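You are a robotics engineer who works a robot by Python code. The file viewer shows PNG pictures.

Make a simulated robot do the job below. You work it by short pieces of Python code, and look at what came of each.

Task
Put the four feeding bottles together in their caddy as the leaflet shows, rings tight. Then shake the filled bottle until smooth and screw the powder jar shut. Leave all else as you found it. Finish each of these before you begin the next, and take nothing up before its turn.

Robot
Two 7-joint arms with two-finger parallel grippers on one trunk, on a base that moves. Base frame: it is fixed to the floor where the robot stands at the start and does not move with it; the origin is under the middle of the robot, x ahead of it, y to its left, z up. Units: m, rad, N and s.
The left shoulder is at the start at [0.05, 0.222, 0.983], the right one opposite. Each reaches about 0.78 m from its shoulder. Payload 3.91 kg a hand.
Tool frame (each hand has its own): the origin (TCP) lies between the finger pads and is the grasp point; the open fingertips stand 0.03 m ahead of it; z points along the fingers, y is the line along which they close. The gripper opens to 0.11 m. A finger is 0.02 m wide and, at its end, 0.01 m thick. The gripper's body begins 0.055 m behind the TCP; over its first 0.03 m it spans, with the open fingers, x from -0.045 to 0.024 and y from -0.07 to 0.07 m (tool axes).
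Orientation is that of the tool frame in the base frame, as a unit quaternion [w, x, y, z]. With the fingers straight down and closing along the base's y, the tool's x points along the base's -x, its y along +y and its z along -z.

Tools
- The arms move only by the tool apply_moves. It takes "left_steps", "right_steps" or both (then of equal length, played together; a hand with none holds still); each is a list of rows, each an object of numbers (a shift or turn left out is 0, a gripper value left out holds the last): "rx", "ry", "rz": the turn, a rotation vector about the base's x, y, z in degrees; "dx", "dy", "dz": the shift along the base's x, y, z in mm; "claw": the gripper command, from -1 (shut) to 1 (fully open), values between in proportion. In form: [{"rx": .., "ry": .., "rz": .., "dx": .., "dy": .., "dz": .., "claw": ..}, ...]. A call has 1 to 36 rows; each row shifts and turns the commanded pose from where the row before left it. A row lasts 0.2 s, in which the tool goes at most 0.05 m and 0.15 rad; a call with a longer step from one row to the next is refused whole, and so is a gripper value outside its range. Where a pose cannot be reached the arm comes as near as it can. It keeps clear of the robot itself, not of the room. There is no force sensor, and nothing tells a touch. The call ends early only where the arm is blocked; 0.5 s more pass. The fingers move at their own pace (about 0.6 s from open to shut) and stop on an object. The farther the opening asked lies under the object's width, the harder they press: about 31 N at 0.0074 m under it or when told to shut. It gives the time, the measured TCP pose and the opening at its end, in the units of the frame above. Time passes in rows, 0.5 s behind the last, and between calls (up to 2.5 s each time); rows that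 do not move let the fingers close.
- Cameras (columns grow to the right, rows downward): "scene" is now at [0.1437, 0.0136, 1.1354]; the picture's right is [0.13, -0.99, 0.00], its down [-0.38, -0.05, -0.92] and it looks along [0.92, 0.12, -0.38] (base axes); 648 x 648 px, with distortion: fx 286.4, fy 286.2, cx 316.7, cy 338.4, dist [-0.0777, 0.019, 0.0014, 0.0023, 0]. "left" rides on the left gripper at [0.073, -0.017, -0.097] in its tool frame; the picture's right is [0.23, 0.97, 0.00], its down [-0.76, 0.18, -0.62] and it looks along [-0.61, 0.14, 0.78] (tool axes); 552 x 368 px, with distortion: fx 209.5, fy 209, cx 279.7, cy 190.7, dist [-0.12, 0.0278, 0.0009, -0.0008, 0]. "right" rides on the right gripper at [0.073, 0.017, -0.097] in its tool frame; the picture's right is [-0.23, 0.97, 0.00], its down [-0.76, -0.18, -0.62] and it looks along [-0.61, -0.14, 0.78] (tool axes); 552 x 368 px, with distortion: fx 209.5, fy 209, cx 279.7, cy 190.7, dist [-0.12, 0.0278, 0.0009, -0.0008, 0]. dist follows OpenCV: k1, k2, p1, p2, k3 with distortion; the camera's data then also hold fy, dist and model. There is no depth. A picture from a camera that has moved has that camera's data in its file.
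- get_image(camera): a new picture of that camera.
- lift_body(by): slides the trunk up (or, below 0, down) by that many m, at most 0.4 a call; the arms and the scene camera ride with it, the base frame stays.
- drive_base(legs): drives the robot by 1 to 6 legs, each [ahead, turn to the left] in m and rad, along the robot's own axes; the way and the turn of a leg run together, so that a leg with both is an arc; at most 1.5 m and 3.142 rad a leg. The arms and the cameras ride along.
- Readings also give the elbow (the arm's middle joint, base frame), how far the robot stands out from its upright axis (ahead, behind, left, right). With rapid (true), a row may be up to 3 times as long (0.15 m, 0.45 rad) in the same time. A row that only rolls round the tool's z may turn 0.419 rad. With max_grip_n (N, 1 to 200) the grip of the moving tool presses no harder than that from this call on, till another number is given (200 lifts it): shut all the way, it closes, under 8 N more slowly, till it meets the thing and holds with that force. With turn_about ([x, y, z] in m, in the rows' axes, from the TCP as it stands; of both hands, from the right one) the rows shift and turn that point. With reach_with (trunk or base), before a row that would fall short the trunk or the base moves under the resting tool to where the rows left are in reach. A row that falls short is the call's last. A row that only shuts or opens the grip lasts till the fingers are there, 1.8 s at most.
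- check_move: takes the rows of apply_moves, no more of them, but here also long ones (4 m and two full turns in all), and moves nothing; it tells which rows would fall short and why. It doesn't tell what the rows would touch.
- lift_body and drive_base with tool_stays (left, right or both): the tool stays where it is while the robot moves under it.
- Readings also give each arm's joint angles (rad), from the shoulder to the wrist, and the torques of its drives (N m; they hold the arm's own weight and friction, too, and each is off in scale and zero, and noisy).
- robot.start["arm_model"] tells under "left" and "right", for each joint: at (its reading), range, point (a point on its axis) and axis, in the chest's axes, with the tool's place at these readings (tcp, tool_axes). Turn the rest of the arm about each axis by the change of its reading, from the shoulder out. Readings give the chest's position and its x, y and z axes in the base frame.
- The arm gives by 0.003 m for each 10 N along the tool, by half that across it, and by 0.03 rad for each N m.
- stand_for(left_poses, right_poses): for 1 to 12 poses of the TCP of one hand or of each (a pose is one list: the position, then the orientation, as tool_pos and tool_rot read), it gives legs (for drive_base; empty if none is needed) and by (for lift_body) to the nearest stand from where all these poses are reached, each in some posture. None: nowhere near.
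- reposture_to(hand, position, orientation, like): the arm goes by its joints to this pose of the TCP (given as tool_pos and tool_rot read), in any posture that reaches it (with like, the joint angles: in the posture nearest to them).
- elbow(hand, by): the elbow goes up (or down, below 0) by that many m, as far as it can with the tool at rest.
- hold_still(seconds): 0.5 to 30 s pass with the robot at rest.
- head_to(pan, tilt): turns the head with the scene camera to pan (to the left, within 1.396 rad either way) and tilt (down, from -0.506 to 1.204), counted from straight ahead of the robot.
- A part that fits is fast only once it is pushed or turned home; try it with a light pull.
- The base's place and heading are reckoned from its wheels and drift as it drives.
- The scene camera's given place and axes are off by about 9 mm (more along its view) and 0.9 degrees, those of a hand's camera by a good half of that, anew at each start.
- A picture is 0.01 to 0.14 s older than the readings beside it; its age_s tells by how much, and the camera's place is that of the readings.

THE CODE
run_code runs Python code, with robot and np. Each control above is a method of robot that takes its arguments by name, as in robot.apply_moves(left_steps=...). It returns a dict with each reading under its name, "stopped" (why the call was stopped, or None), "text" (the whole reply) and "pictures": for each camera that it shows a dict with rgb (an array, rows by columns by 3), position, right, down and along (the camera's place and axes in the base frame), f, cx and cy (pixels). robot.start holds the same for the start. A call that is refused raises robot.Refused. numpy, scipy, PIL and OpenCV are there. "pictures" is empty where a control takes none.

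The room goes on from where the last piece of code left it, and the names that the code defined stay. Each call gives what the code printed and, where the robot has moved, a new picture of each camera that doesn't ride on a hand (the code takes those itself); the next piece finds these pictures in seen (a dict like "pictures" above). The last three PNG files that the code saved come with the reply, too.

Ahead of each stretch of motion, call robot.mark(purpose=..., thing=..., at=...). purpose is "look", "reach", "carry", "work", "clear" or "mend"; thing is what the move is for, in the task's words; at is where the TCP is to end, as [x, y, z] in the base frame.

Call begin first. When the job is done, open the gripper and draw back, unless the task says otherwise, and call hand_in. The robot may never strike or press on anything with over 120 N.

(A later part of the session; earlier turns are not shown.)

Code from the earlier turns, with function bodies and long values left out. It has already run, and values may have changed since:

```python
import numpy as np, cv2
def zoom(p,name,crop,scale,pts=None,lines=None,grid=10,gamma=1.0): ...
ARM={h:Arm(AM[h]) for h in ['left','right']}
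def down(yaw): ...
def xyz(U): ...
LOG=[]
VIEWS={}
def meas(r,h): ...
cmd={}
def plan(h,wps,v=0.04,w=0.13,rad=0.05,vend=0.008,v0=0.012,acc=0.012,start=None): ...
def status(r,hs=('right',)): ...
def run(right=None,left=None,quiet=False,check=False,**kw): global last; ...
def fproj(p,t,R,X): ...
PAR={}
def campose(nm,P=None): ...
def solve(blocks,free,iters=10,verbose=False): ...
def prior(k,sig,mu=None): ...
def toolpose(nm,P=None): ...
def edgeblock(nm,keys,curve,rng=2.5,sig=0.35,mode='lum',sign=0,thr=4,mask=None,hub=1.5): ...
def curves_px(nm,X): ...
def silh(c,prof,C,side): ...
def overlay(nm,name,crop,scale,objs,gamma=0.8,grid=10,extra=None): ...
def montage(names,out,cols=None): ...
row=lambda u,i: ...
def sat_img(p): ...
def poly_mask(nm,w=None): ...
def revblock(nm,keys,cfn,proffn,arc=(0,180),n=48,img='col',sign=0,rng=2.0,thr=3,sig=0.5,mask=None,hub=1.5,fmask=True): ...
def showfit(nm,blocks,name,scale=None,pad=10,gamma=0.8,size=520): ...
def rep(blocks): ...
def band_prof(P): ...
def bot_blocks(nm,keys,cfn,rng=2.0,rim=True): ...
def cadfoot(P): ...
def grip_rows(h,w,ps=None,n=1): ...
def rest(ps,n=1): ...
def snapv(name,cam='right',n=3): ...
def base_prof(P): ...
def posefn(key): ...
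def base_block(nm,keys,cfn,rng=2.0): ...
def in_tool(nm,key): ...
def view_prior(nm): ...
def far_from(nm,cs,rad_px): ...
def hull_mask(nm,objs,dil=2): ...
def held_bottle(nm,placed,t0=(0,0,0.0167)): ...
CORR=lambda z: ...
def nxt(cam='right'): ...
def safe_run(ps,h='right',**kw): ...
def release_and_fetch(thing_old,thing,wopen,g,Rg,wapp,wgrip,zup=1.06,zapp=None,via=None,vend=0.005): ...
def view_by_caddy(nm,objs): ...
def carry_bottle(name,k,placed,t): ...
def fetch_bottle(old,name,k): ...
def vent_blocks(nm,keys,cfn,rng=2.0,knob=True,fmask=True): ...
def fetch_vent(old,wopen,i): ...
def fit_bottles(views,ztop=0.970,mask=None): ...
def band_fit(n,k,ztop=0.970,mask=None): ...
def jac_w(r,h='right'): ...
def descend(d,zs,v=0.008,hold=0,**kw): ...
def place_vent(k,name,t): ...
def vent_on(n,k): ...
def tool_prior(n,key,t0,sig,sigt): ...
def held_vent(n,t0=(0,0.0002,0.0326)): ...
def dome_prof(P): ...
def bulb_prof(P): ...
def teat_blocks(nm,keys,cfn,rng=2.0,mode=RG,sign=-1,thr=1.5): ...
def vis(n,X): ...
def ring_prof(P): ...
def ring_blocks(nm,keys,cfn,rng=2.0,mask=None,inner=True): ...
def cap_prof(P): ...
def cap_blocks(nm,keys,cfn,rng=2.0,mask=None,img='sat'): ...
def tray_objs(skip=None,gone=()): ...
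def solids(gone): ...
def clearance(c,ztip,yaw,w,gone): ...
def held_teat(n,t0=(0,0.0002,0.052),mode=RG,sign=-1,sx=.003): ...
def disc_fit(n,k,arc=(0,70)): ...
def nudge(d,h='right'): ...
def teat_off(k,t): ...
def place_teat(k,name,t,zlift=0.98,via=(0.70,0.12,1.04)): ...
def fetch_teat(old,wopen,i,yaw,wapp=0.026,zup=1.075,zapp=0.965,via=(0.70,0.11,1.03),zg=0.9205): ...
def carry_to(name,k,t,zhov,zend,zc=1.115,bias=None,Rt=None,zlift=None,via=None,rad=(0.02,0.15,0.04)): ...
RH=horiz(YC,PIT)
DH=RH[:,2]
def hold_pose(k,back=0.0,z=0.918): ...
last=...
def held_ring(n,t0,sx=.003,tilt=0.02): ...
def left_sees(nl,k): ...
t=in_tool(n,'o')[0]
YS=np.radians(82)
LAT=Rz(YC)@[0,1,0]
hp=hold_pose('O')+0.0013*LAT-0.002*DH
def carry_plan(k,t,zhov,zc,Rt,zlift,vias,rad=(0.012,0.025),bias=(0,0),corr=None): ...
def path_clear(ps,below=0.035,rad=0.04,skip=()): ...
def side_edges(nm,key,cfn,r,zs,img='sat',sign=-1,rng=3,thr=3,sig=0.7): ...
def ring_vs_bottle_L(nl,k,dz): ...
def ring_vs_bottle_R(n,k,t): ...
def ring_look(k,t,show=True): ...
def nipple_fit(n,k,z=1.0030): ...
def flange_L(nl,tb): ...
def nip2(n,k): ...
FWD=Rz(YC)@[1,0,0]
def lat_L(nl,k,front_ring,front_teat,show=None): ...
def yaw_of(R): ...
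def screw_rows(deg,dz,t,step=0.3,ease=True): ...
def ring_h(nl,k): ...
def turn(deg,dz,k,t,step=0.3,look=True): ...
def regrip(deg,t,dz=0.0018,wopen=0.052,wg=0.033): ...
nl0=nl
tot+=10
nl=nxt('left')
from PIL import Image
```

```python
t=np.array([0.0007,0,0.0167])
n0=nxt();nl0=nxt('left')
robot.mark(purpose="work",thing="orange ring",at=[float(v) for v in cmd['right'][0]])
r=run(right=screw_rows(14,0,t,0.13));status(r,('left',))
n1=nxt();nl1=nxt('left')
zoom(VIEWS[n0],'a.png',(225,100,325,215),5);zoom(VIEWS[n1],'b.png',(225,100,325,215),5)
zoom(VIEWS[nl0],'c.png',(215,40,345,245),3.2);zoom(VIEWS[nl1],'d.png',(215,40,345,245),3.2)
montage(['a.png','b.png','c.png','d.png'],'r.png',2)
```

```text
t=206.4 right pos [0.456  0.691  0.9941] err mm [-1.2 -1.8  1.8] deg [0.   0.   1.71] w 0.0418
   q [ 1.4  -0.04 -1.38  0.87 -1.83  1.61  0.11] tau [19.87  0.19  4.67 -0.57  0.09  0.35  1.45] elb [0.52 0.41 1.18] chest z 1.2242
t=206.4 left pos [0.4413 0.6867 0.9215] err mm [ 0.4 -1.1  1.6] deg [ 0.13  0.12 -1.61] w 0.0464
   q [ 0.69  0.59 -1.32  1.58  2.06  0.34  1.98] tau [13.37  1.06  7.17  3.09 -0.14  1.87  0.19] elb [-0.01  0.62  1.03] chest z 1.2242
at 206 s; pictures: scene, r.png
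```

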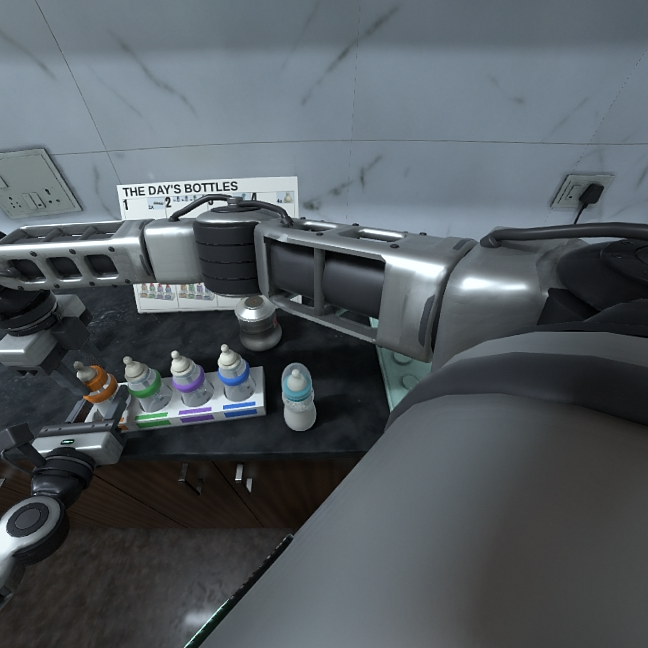

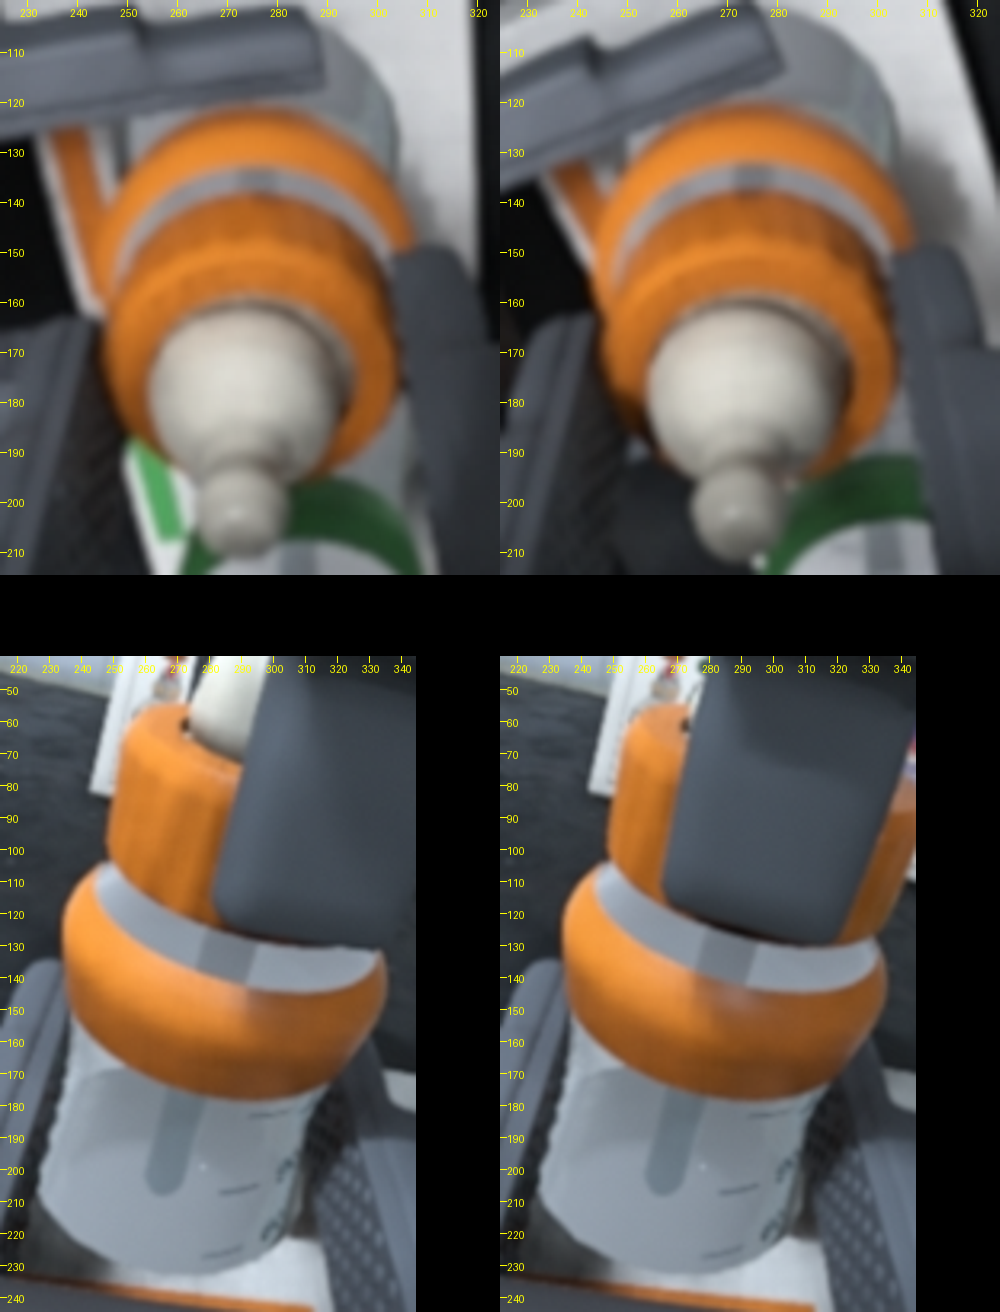

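```python
from scipy.ndimage import map_coordinates
def unwrap(n,t,zs=np.linspace(-0.015,-0.003,13),A=np.arange(-60,61,1.0),r=0.0207):
    x,R=toolpose(n);c=x+R@t;out=[]
    g=VIEWS[n]['rgb'].astype(float).mean(2)
    for z in zs:
        X=c+np.array([r*(np.cos(a)*R[:,0]+np.sin(a)*R[:,1]) for a in np.radians(A)])+[0,0,z]
        uv=fproj(VIEWS[n],*campose(n),X);out.append(map_coordinates(g,[uv[:,1],uv[:,0]],order=1))
    return np.array(out)
import matplotlib;matplotlib.use('Agg');import matplotlib.pyplot as plt
names=[n for n in VIEWS if n[0]=='r' and n[1:].isdigit()][-8:]
plt.figure(figsize=(10,8))
from scipy.ndimage import gaussian_filter1d
for i,n in enumerate(names):
    u=unwrap(n,t).mean(0);u=u-gaussian_filter1d(u,12)
    plt.plot(np.arange(-60,61),u+i*6,label=n+' yaw %d'%np.degrees(yaw_of(toolpose(n)[1])))
plt.legend();plt.grid();plt.savefig('r.png')
```

```text
Traceback (most recent call last):
  File "code110", line 9, in <module>
    import matplotlib;matplotlib.use('Agg');import matplotlib.pyplot as plt
    ^^^^^^^^^^^^^^^^^
ModuleNotFoundError: No module named 'matplotlib'
at 206 s; pictures: none, as the robot has not moved
```

```python
names=[n for n in VIEWS if n[0]=='r' and n[1:].isdigit()][-8:]
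from scipy.ndimage import gaussian_filter1d
rows=[]
for n in names:
    u=unwrap(n,t).mean(0);u=u-gaussian_filter1d(u,12);rows.append(np.tile(np.clip(128+u*30,0,255),(8,1)));print(n,round(np.degrees(yaw_of(toolpose(n)[1]))))
Image.fromarray(np.vstack(rows).astype(np.uint8)).resize((121*8,64*8),Image.NEAREST).save('r.png')
```

```text
r84 119
r86 74
r87 29
r89 -39
r93 -56
r95 -65
r96 -65
r98 -79
at 206 s; pictures: r.png
```

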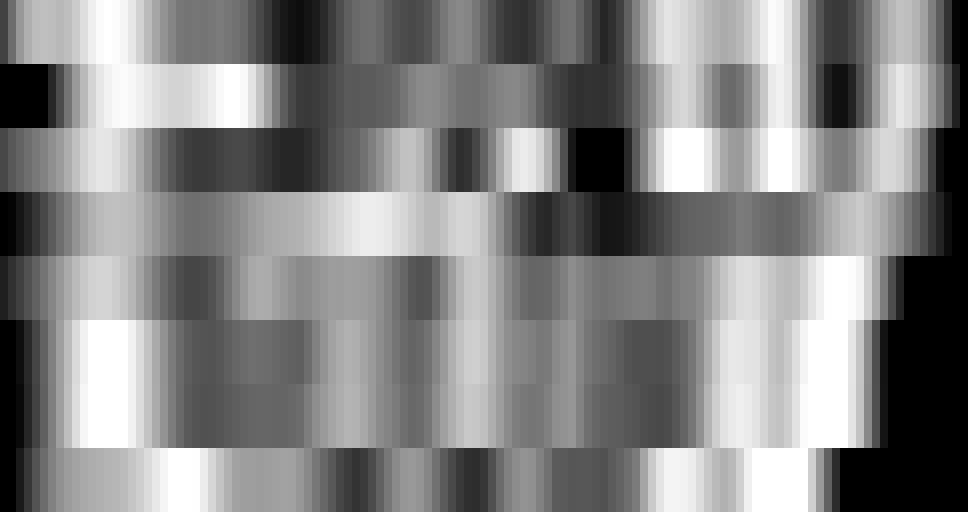

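```python
gone=['RO','T1','T2','T3','T4']
print(list(solids([]).keys()))
for y in(-40,-30,-25,-15,0):
    print(y,[clearance(PAR['RG'],0.8725,np.radians(y),w,gone+['RG']) for w in(0.052,0.056)])
Rg=down(np.radians(-25));g=np.r_[PAR['RG'],0.9025]
c=cmd['right'][0]
psR=grip_rows('right',0.054)
pp=plan('right',[(np.r_[c[:2],1.075],None,0.054),(CORR(1.075),down(np.radians(-45)),0.056),(xyz([0.68,0.10,0.985]),down(np.radians(-32)),0.056),(np.r_[g[:2],0.96],Rg,0.056)],v=0.045,rad=[0.025,0.15,0.1],start=psR[-1])
psR=psR+pp
offL=0.0013*LAT-0.002*DH
l0=[[cmd['left'][0],cmd['left'][1],0.036],[cmd['left'][0],cmd['left'][1],0.061]]
psL=l0+plan('left',[(hold_pose('O',0.05)+offL,RH,0.061),(hold_pose('G',0.05)+offL,RH,0.061)],v=0.025,rad=[0.008],start=l0[-1])
print(len(psR),len(psL),path_clear(psR,below=0.03,skip=('BO',)))
r=run(right=psR,left=psL,check=True)
print(ARM['right'].__dict__.keys() if hasattr(ARM['right'],'__dict__') else '')
print([j['range'] for j in robot.start['arm_model']['right']['joints']] if 'joints' in robot.start['arm_model']['right'] else robot.start['arm_model']['right'].keys())
```

```text
['CO', 'RO', 'CG', 'RG', 'CP', 'RP', 'CB', 'RB', 'T1', 'Q1', 'T2', 'Q2', 'T3', 'Q3', 'T4', 'Q4', 'D1', 'D2', 'D3']
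-40 [(np.float64(0.008144160690142906), 'CB'), (np.float64(0.007367634602068136), 'CB')]
-30 [(np.float64(0.013740146800823506), 'CB'), (np.float64(0.01348964183905911), 'CB')]
-25 [(np.float64(0.016828001257881912), 'CB'), (np.float64(0.01680371539307915), 'CB')]
-15 [(np.float64(0.02240251791622839), 'D2'), (np.float64(0.020882849853629322), 'D2')]
0 [(np.float64(0.020805183722911368), 'D2'), (np.float64(0.01883765185022257), 'D2')]
23 9 {'BG': 15, 'CB': 15, 'CO': 17, 'BB': 23, 'BP': 32}
23 rows: every row is in reach
dict_keys(['at', 'rng', 'pt', 'ax', 'tcp', 'R'])
dict_keys(['at', 'range', 'point', 'axis', 'slides', 'tcp', 'tool_axes'])
at 206 s; pictures: scene
```

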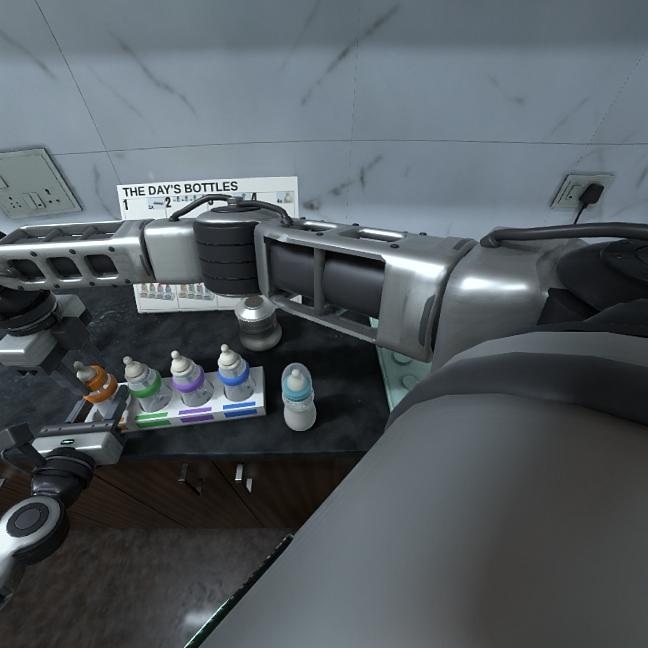

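```python
robot.mark(purpose="clear",thing="orange ring and bottle",at=[float(c[0]),float(c[1]),1.075])
r=run(right=psR[:1]*2,left=psL[:2],quiet=True)
robot.mark(purpose="reach",thing="green ring",at=[float(v) for v in g])
r=run(right=psR[1:],left=psL[2:])
n=nxt();nl=nxt('left')
a,B2=left_sees(nl,'G')
overlay(n,'a.png',(176,60,376,260),3,[(np.r_[PAR['RG'],0.8853],[(0.0208,0),(0.0208,-0.017)])])
zoom(VIEWS[nl],'b.png',(120,0,440,320),1.9);montage(['a.png','b.png'],'r.png')
```

```text
t=213.0 right pos [0.645  0.017  0.9592] err mm [-0.2 -1.7 -0.8] deg [ 0.06 -0.25 -0.18] w 0.0559
   q [ 1.08  2.38 -1.78  2.18 -1.59  0.92 -1.96] tau [-1.88  4.1   5.59 -1.01 -0.12  0.18  0.17] elb [ 0.46 -0.12  1.32] chest z 1.232
t=213.0 left pos [0.4168 0.5985 0.9259] err mm [-0.4  0.6 -0. ] deg [ 0.03 -0.13  0.13] w 0.0612
   q [ 0.58  0.6  -1.42  1.83  2.17  0.61  1.75] tau [ 9.38  0.7   4.38  4.2  -0.63  0.13  0.01] elb [-0.03  0.6   1.02] chest z 1.232
l101 21 rms 0.44 mean 0.30 | l101 24 rms 0.80 mean -0.30 | 
bottle axis in left tool [-0.0021  0.0009  0.0617] vs map [-3.3772  0.1053]
at 213 s; pictures: scene, r.png
```

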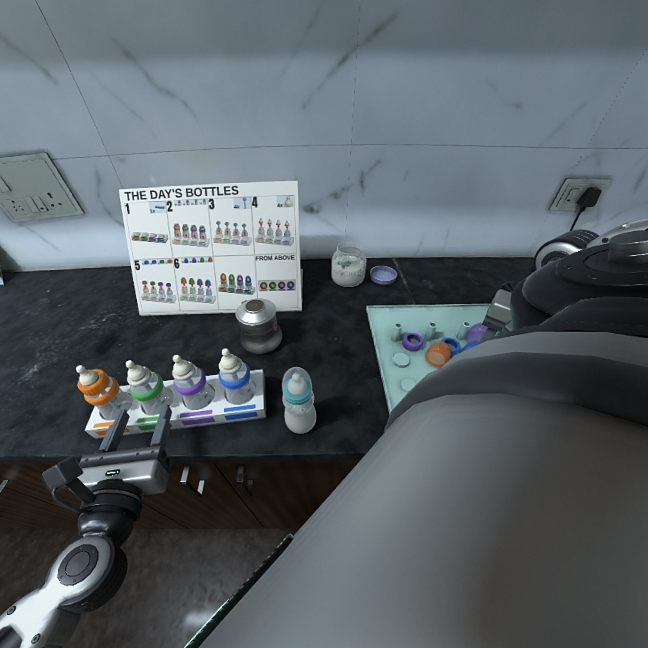

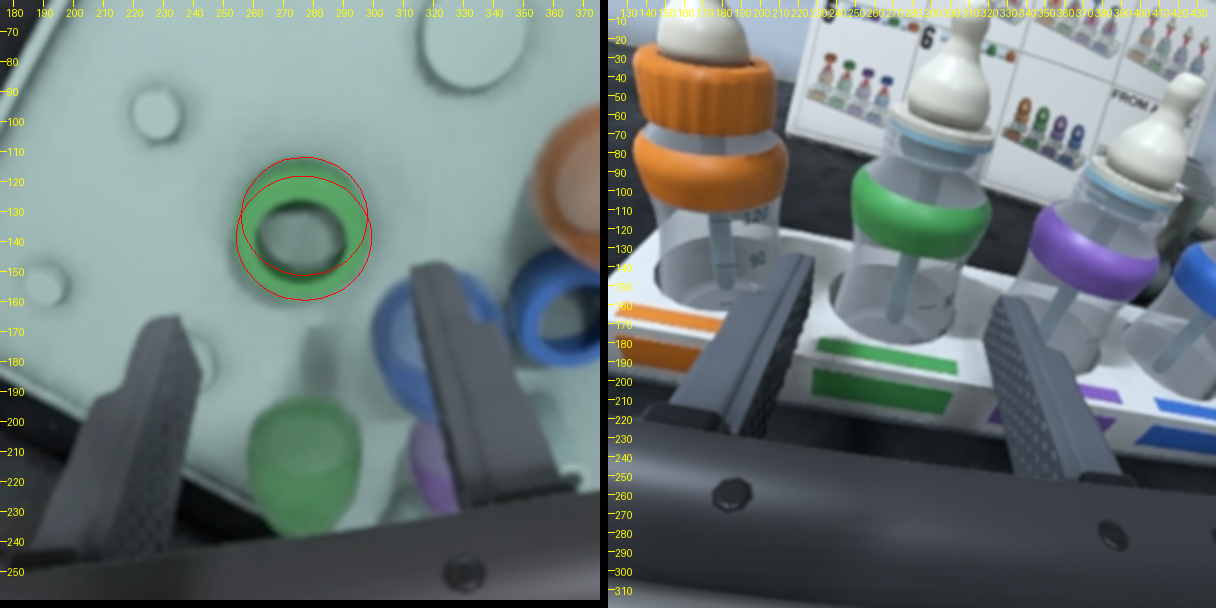

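```python
def ring_on_tray(n,k):
    PAR['o']=np.r_[PAR['R'+k],0.8853,0,0];c0=PAR['o'].copy()
    for it in range(3):
        Bk=[revblock(n,['o'],posefn('o'),ring_prof,arc=(0,180),n=72,img='sat',sign=-1,rng=3.0 if it==0 else 1.5,thr=3),
            revblock(n,['o'],posefn('o'),lambda P:[P['sh_ring'][1],0],arc=(0,180),n=72,img='col',rng=3.0 if it==0 else 1.5,thr=3)]
        solve(Bk+[prior('o',[.003,.003,.0003,1e-4,1e-4],c0)],['o'],3)
    rep(Bk);x,R=toolpose(n);xm,Rm=meas(last,'right');print('ring vs map',(PAR['o'][:3]-c0[:3])*1000,'tool seen vs read',(x-xm)*1000);return PAR['o'][:3].copy(),Bk
o,Bk=ring_on_tray(n,'G')
g=np.r_[o[:2],0.9025]
psR=plan('right',[(g,Rg,0.056)],v=0.03,vend=0.005);
hp=hold_pose('G')+offL
psL=plan('left',[(hp,RH,0.061)],v=0.025,vend=0.005)
m=max(len(psR),len(psL));psR=rest(psR,m-len(psR)+1);psL=rest(psL,m-len(psL)+1)
psR+=grip_rows('right',0.033,psR);psL+=grip_rows('left',0.036,psL)
print(g,hp,len(psR));r=run(right=psR,left=psL,check=True)
```

```text
r100 67 rms 0.30 mean 0.20 | r100 72 rms 0.18 mean -0.12 | 
ring vs map [-0.101  -1.1581 -0.2985] tool seen vs read [ 0.076   0.9637 -0.1454]
[0.6451 0.0175 0.9025] [0.4642 0.6141 0.9199] 7
7 rows: every row is in reach
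at 213 s; pictures: scene
```

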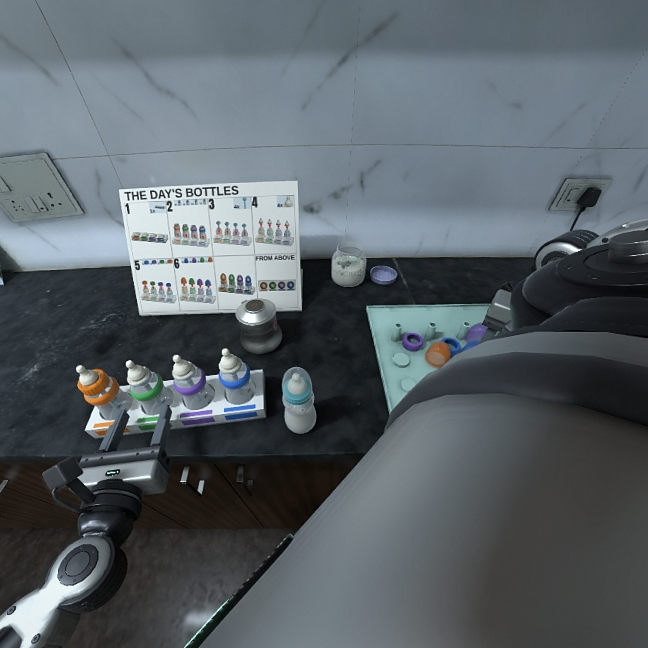

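```python
x,R=toolpose(n);g=np.r_[(cmd['right'][0]+(o-x))[:2],0.9025]
psR=plan('right',[(g,Rg,0.056)],v=0.03,vend=0.005);psL=plan('left',[(hp,RH,0.061)],v=0.025,vend=0.005)
m=max(len(psR),len(psL));psR=rest(psR,m-len(psR)+1);psL=rest(psL,m-len(psL)+1)
psR+=grip_rows('right',0.033,psR);psL+=grip_rows('left',0.036,psL)
robot.mark(purpose="reach",thing="green ring (left hand holds the green bottle)",at=[float(v) for v in g])
r=run(right=psR,left=psL)
n=nxt();nl=nxt('left')
t,Bk=held_ring(n,[0.0007,0,0.0167],tilt=0.005);a,B2=left_sees(nl,'G')
showfit(n,Bk,'a.png');zoom(VIEWS[nl],'b.png',(180,0,400,240),2.2);montage(['a.png','b.png'],'r.png')
```

```text
t=214.8 right pos [0.6444 0.018  0.9028] err mm [-0.8 -0.3  0.3] deg [-0.05 -0.22 -0.18] w 0.0418
   q [ 1.11  2.24 -1.97  2.1  -1.72  0.77 -1.86] tau [-0.97  4.52  4.73 -0.83 -0.06  0.14  0.11] elb [ 0.5  -0.11  1.3 ] chest z 1.2319
t=214.8 left pos [0.4636 0.6145 0.9203] err mm [-0.6  0.4  0.4] deg [ 0.03 -0.13  0.13] w 0.0462
   q [ 0.63  0.46 -1.4   1.64  2.19  0.55  1.76] tau [10.04 -0.63  4.34  4.16 -0.58  0.09  0.02] elb [0.01 0.6  1.01] chest z 1.2319
r102 [ 0.6444  0.0185  0.8853 -0.0003 -0.0052] (array([-0.0003, -0.0001,  0.0172]), array([-0.0007, -0.0012, -1.    ]))
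r102 56 rms 0.20 mean -0.00 | r102 71 rms 0.21 mean -0.01 | 
l103 21 rms 0.38 mean 0.25 | l103 18 rms 1.26 mean -0.65 | 
bottle axis in left tool [-0.0015 -0.0001  0.013 ] vs map [-2.455  1.463]
at 215 s; pictures: scene, r.png
```

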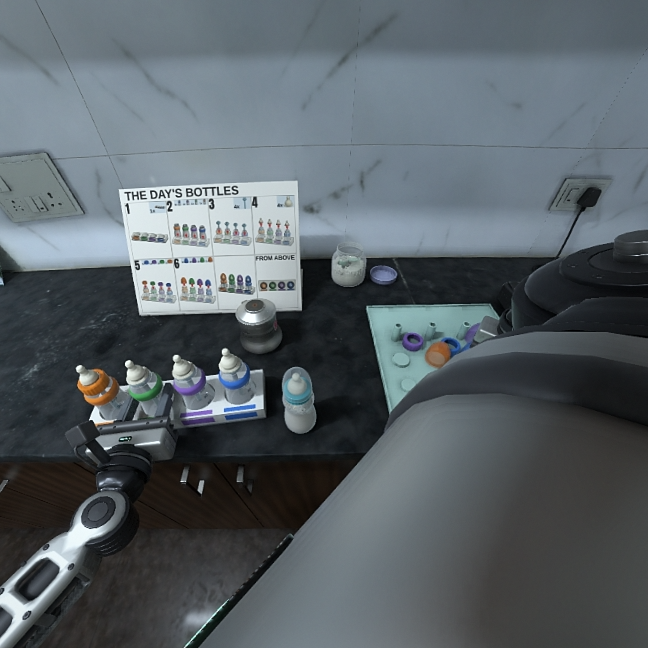

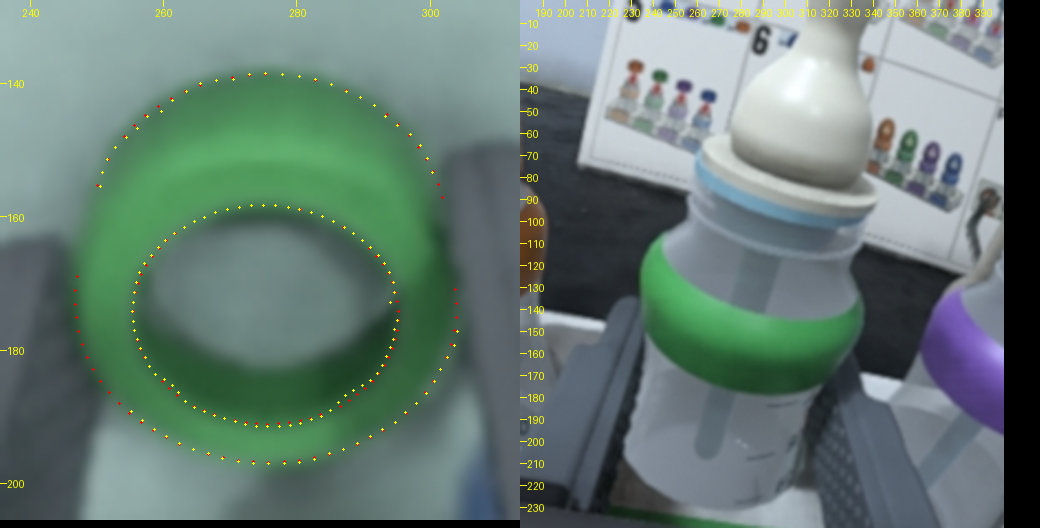

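```python
t=np.array([-0.0003,0,0.0170]);k='G';YS=np.radians(84)
ps=carry_plan(k,t,1.0128,1.08,down(YS),0.965,[(0.71,0.13,0.968)],corr=(0.68,0.27,1.075),bias=np.array([0.0002,0.0012]))
print(len(ps),path_clear(ps,skip=('BG',)))
for p in ps[-8:]: print(p[0],round(np.degrees(yaw_of(p[1]))))
r=run(right=ps,check=True)
```

```text
23 {'CB': -1, 'BP': 13, 'BO': 14, 'CO': 15, 'BB': 20}
[0.5414 0.5168 1.0775] 65
[0.519  0.5539 1.0784] 72
[0.4981 0.5885 1.0793] 78
[0.4855 0.6095 1.0769] 84
[0.4798 0.6189 1.0543] 84
[0.4798 0.6189 1.0338] 84
[0.4798 0.6189 1.02  ] 84
[0.4798 0.6189 1.0128] 84
23 rows: every row is in reach
at 215 s; pictures: scene
```

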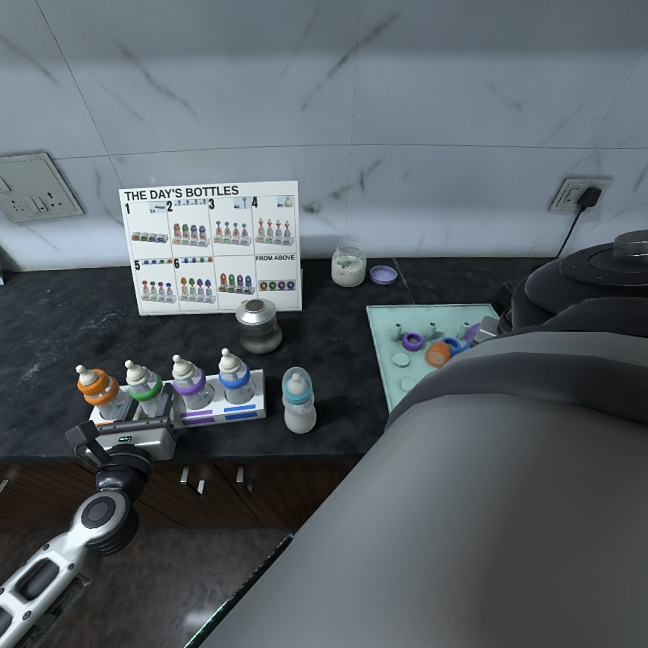

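```python
robot.mark(purpose="carry",thing="green ring",at=[float(ps[-1][0][0]),float(ps[-1][0][1]),0.9975])
r=safe_run(ps)
d,n,nl=ring_look(k,t)
q=nip2(n,k)
lr,lf=lat_L(nl,k,-d@FWD[:2] if len(FWD)==3 else 0,(q[:2]-d)@FWD[:2],show='fit.png')
```

```text
t=219.8 right pos [0.4794 0.6214 1.0122] err mm [-0.4  2.5 -0.6] deg [ 0.24 -0.09 -0.08] w 0.0418
   q [ 1.4   0.27 -1.4   1.36 -1.77  1.65 -2.56] tau [21.4  -0.09  7.22 -0.15 -0.1   0.12  0.14] elb [0.59 0.36 1.18] chest z 1.2301
r104 52 rms 0.53 mean -0.12 | r104 59 rms 0.23 mean -0.02 | r104 21 rms 0.55 mean -0.37 | r104 22 rms 0.80 mean 0.54 | 
right cam: in hand [-0.3282  0.0448 16.994 ] to go [ -0.5348  -1.6985 -24.5587] lat -1.43 bottle [0.4789 0.619  0.9698]
l105 20 rms 0.27 mean 0.18 | l105 18 rms 0.36 mean -0.21 | l105 38 rms 0.29 mean -0.03 | l105 9 rms 0.42 mean -0.28 | 
left cam: to go [ -2.1735  -1.9829 -22.4612] lateral -1.17 ring top over bottle top 22.5
joint to go [-0.5273 -1.4615]
r104 26 rms 0.26 mean 0.04 | 
teat-ring [-1.3417 -2.1984 10.4636] in tool [  2.2795   1.097  -10.4747]
l105 20 rms 0.27 mean 0.18 | l105 18 rms 0.36 mean -0.21 | l105 38 rms 0.30 mean -0.03 | l105 9 rms 0.44 mean -0.30 | 
left cam: to go [ -2.1655  -1.9834 -22.4652] lateral -1.17 ring top over bottle top 22.5
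l105 50 rms 0.28 mean -0.02 | l105 8 rms 1.98 mean -1.33 | l105 16 rms 0.57 mean -0.05 | l105 34 rms 0.30 mean -0.04 | 
ring [ 1.4814 23.3835 20.5923] flange [ 0.3116  4.0569 17.77  ] gap 2.3 lateral ring->teat -1.17
at 220 s; pictures: scene, r.png, fit.png
```

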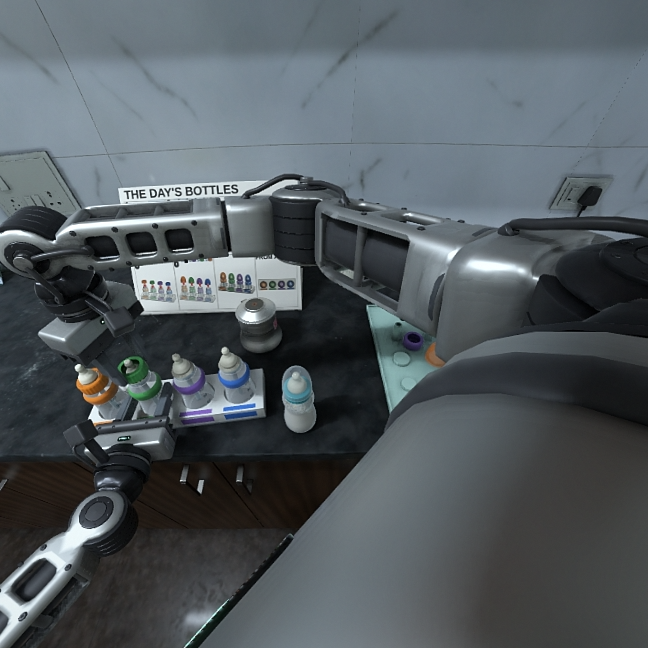

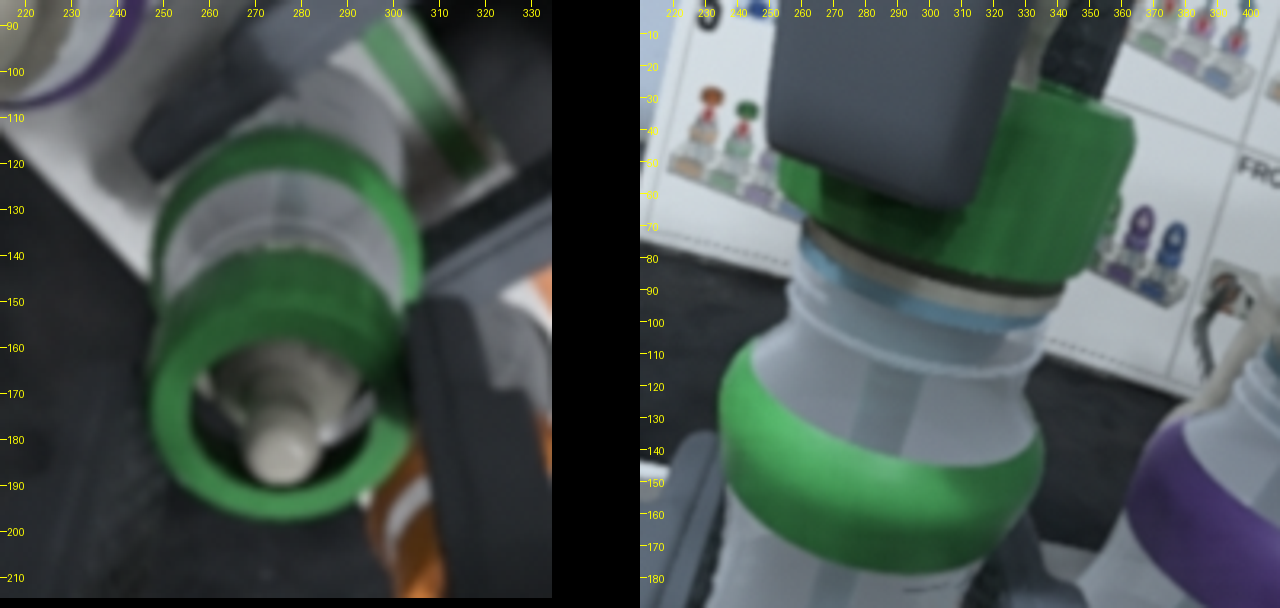

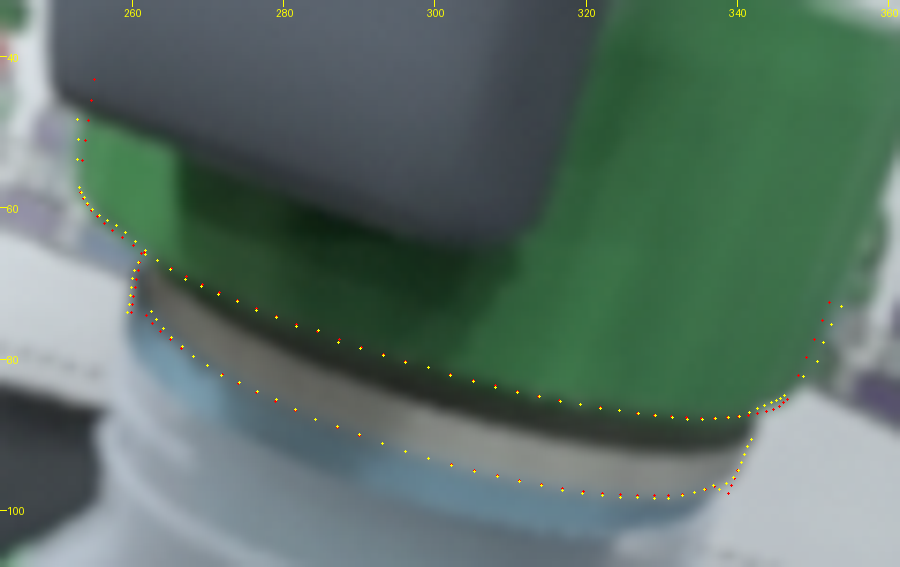

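```python
def centre_look(k,t,show=None):
    d,n,nl=ring_look(k,t);q=nip2(n,k);yv=toolpose(n)[1][:2,1]
    lr,lf=lat_L(nl,k,-d@FWD[:2],(q[:2]-d)@FWD[:2]*0.6,show=show)
    e=np.linalg.solve(np.array([yv,LAT[:2]]),[q[:2]@yv,lf[0]-lr[0]])
    print('>>> ring->bottle',(d*1000).round(2),'ring->teat',(e*1000).round(2));return d,e,n,nl
r=nudge([-0.0011,-0.0016,-0.001])
d,e,n,nl=centre_look(k,t)
```

```text
t=220.6 right pos [0.4783 0.6177 1.014 ] err mm [-0.4  0.4  2.2] deg [ 0.24 -0.09 -0.08] w 0.0418
   q [ 1.39  0.28 -1.4   1.38 -1.77  1.65 -2.55] tau [21.03 -1.03  7.15 -0.08 -0.08  0.19  0.18] elb [0.59 0.36 1.18] chest z 1.23
r106 53 rms 0.65 mean -0.23 | r106 59 rms 0.35 mean -0.07 | r106 21 rms 0.56 mean -0.38 | r106 23 rms 0.94 mean 0.63 | 
right cam: in hand [-0.2711  0.0604 16.9892] to go [  0.7423   1.1795 -25.9828] lat 0.87 bottle [0.4788 0.6193 0.9699]
l107 20 rms 0.30 mean 0.19 | l107 18 rms 0.29 mean -0.13 | l107 38 rms 0.40 mean -0.04 | l107 10 rms 0.53 mean -0.36 | 
left cam: to go [ -1.0756   0.2895 -22.4882] lateral 0.62 ring top over bottle top 22.5
joint to go [0.7352 0.9537]
r106 27 rms 0.25 mean -0.05 | 
teat-ring [0.0918 1.0482 8.9616] in tool [-1.0924  0.0111 -8.9568]
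l107 20 rms 0.30 mean 0.19 | l107 18 rms 0.29 mean -0.13 | l107 38 rms 0.39 mean -0.03 | l107 10 rms 0.51 mean -0.34 | 
left cam: to go [ -1.0817   0.2924 -22.4835] lateral 0.63 ring top over bottle top 22.5
l107 50 rms 0.33 mean -0.03 | l107 8 rms 2.14 mean -1.44 | l107 16 rms 0.90 mean -0.04 | l107 34 rms 0.20 mean -0.05 | 
ring [-0.2265 23.4057 20.4145] flange [ 0.1646  3.8303 17.8007] gap 2.6 lateral ring->teat 0.39
>>> ring->bottle [0.74 0.95] ring->teat [0.03 0.42]
at 221 s; pictures: scene, r.png
```

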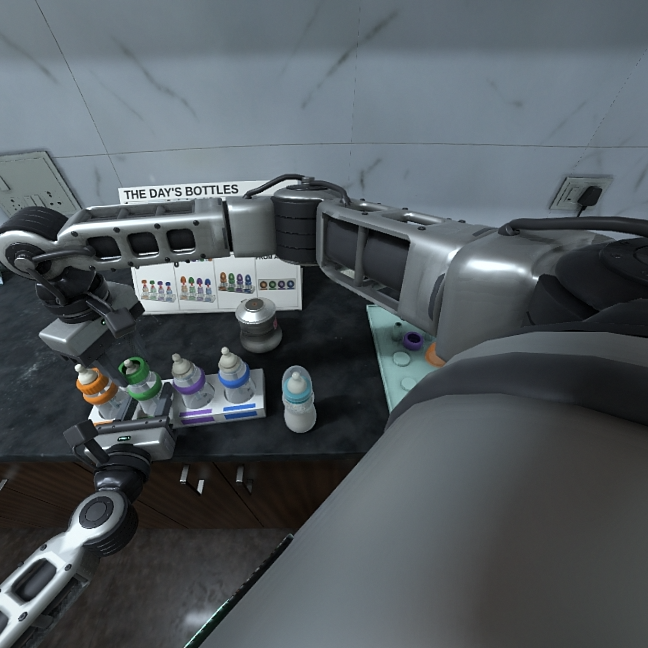

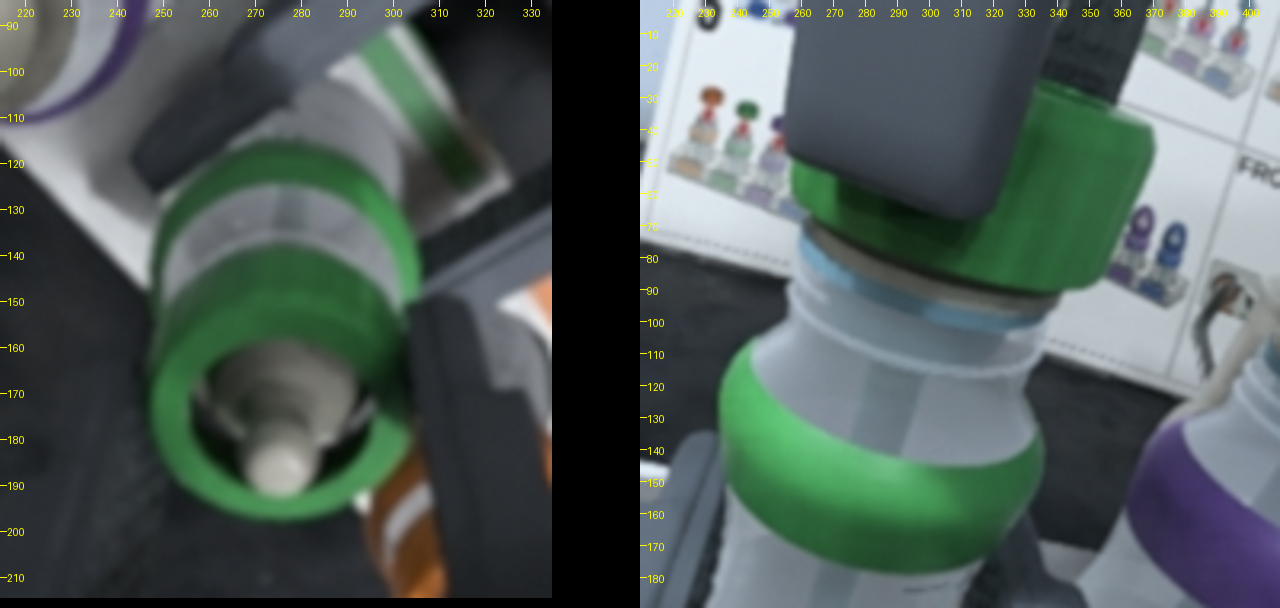

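```python
r=descend(np.array([0.0000,0.0005]),[cmd['right'][0][2]-0.002,1.0045])
n=nxt();nl=nxt('left')
dL,b=ring_vs_bottle_L(nl,k,0.016)
dR,t2,yv=ring_vs_bottle_R(n,k,t);q=nip2(n,k)
zoom(VIEWS[n],'a.png',(215,85,335,215),4.6);zoom(VIEWS[nl],'b.png',(210,0,410,190),3.2);montage(['a.png','b.png'],'r.png')
```

```text
t=221.2 right pos [0.4778 0.6171 1.007 ] err mm [-0.9 -0.7  2.5] deg [ 0.4  -0.1  -0.16] w 0.0418
   q [ 1.38  0.28 -1.41  1.38 -1.78  1.64 -2.55] tau [18.29 -0.1   5.31 -0.2  -0.04  0.05  0.19] elb [0.59 0.35 1.18] chest z 1.2301
l109 20 rms 0.26 mean 0.17 | l109 18 rms 0.28 mean -0.15 | l109 37 rms 0.54 mean 0.02 | l109 9 rms 0.73 mean -0.50 | 
left cam: to go [ -1.2521   0.3343 -17.6203] lateral 0.72 ring top over bottle top 17.6
r108 52 rms 0.49 mean -0.18 | r108 42 rms 0.26 mean -0.07 | r108 19 rms 0.46 mean -0.31 | r108 20 rms 1.01 mean 0.69 | 
right cam: in hand [-0.2505 -0.028  16.991 ] to go [  0.6866   0.8969 -19.5946] lat 0.63 bottle [0.4781 0.6193 0.9697]
r108 23 rms 0.16 mean 0.02 | 
teat-ring [ 0.1854  0.4726 15.4619] in tool [ -0.6153  -0.1377 -15.4574]
at 221 s; pictures: scene, r.png
```

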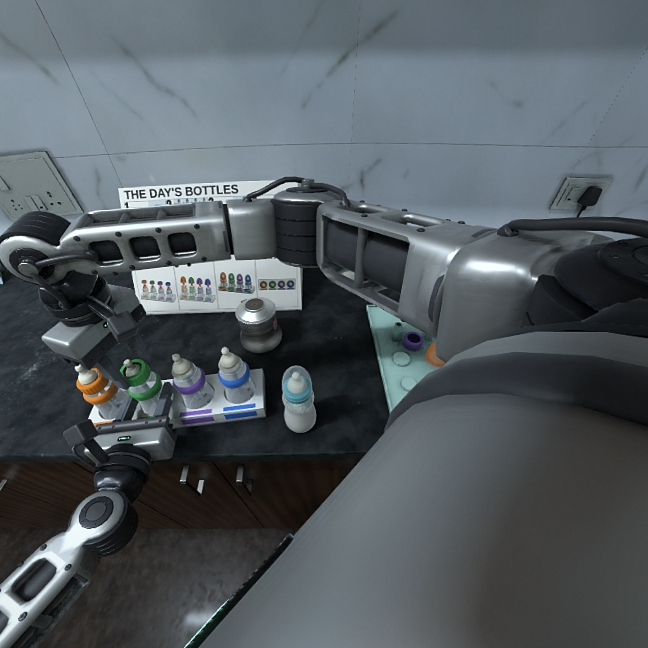

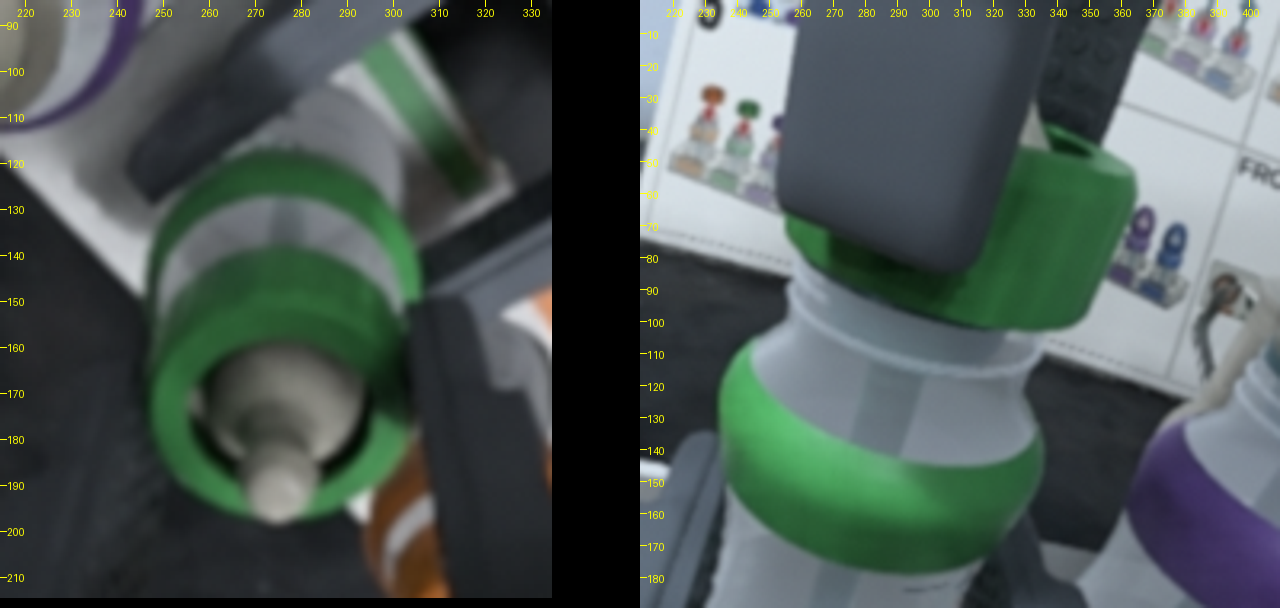

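```python
c=cmd['right'][0]+np.array([0.0008,0.0010,0])
ps=[[np.r_[c[:2],z],cmd['right'][1],cmd['right'][2]] for z in(1.0068,1.0066,1.0040,1.0015)]
r=run(right=ps)
n=nxt();nl=nxt('left')
dL,b=ring_vs_bottle_L(nl,k,0.013)
dR,t2,yv=ring_vs_bottle_R(n,k,t)
zoom(VIEWS[n],'a.png',(215,85,335,215),4.6);zoom(VIEWS[nl],'b.png',(210,0,410,190),3.2);montage(['a.png','b.png'],'r.png')
```

```text
t=222.5 right pos [0.4782 0.6191 0.9995] err mm [-1.3  0.3 -2. ] deg [ 0.16 -0.01 -0.16] w 0.0418
   q [ 1.38  0.28 -1.41  1.37 -1.78  1.63 -2.56] tau [21.2  -1.08  7.04 -0.37 -0.15  0.1   0.09] elb [0.59 0.35 1.18] chest z 1.23
l111 20 rms 0.31 mean 0.21 | l111 19 rms 0.39 mean -0.16 | l111 30 rms 0.35 mean -0.07 | l111 8 rms 0.57 mean 0.38 | 
left cam: to go [  0.654   -0.1548 -13.067 ] lateral -0.36 ring top over bottle top 13.1
r110 50 rms 0.32 mean -0.05 | r110 47 rms 0.70 mean 0.39 | r110 18 rms 0.42 mean -0.28 | r110 17 rms 0.74 mean 0.50 | 
right cam: in hand [-0.1443 -0.1347 17.0041] to go [ -0.0293  -0.0096 -13.4118] lat 0.0 bottle [0.4783 0.619  0.9698]
at 222 s; pictures: scene, r.png
```

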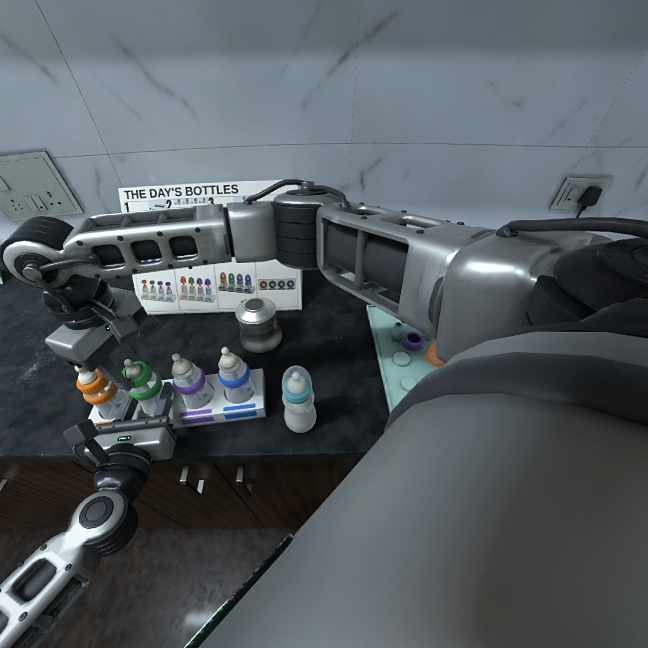

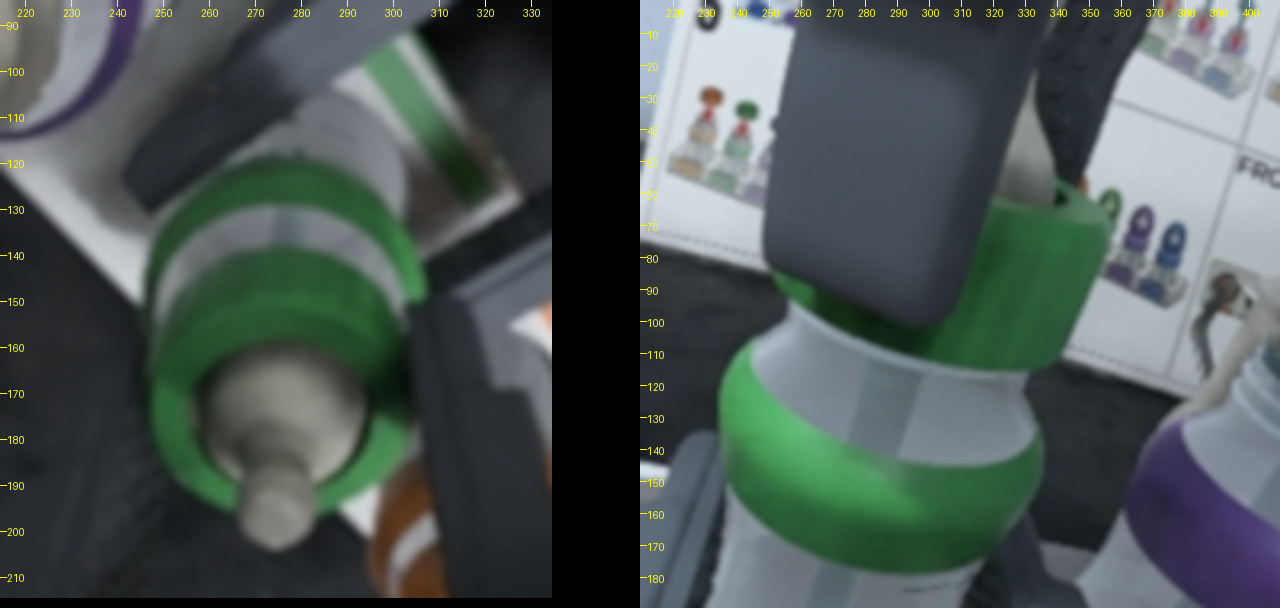

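```python
print(np.round(ARM['right'].rng,2))
def seat_and_turn(deg,t,dxy=(0,0),z0=0.9945,dz=-0.0025):
    p,R,w=cmd['right'];p=p+np.r_[dxy,0];ps=[[np.r_[p[:2],z],R,w] for z in np.linspace(p[2],z0,3)[1:]]
    keep=cmd['right'];cmd['right']=ps[-1];ps+=screw_rows(15,0,t,0.3);cmd['right']=ps[-1];ps+=screw_rows(deg-15,dz,t,0.35);cmd['right']=keep
    return ps
ps=seat_and_turn(308,t,(0,-0.0002))
robot.mark(purpose="work",thing="green ring",at=[float(v) for v in ps[-1][0]])
r=safe_run(ps);status(r,('left',))
n=nxt();nl=nxt('left');ring_h(nl,k)
zoom(VIEWS[n],'a.png',(205,75,345,225),4);zoom(VIEWS[nl],'b.png',(200,20,400,250),2.7);montage(['a.png','b.png'],'r.png')
```

```text
[[-1.15  2.97]
 [-0.4   2.57]
 [-2.57  2.57]
 [ 0.03  2.51]
 [-2.86  2.86]
 [-2.01  2.01]
 [-3.    3.  ]]
t=226.6 right pos [0.4784 0.6193 0.9951] err mm [-1.3  0.6  3.1] deg [ 0.32 -0.13 -0.05] w 0.0418
   q [ 1.16  0.21 -1.1   1.36 -2.06  1.82  2.73] tau [17.47 -1.43  5.    0.4  -0.24 -0.05  0.22] elb [0.57 0.35 1.12] chest z 1.2311
t=226.6 left pos [0.4629 0.6155 0.9205] err mm [-1.3  1.4  0.6] deg [-0.22 -0.08  0.23] w 0.0462
   q [ 0.63  0.47 -1.4   1.65  2.2   0.55  1.75] tau [12.25 -1.76  5.07  5.32 -0.94  0.1  -0.15] elb [0.01 0.6  1.01] chest z 1.2311
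l113 19 rms 0.12 mean 0.08 | l113 17 rms 0.24 mean -0.12 | l113 28 rms 0.32 mean -0.06 | l113 8 rms 0.50 mean 0.25 | 
left cam: to go [-1.9502 -0.9299 -5.8514] lateral -0.25 ring top over bottle top 5.9
at 227 s; pictures: scene, r.png
```

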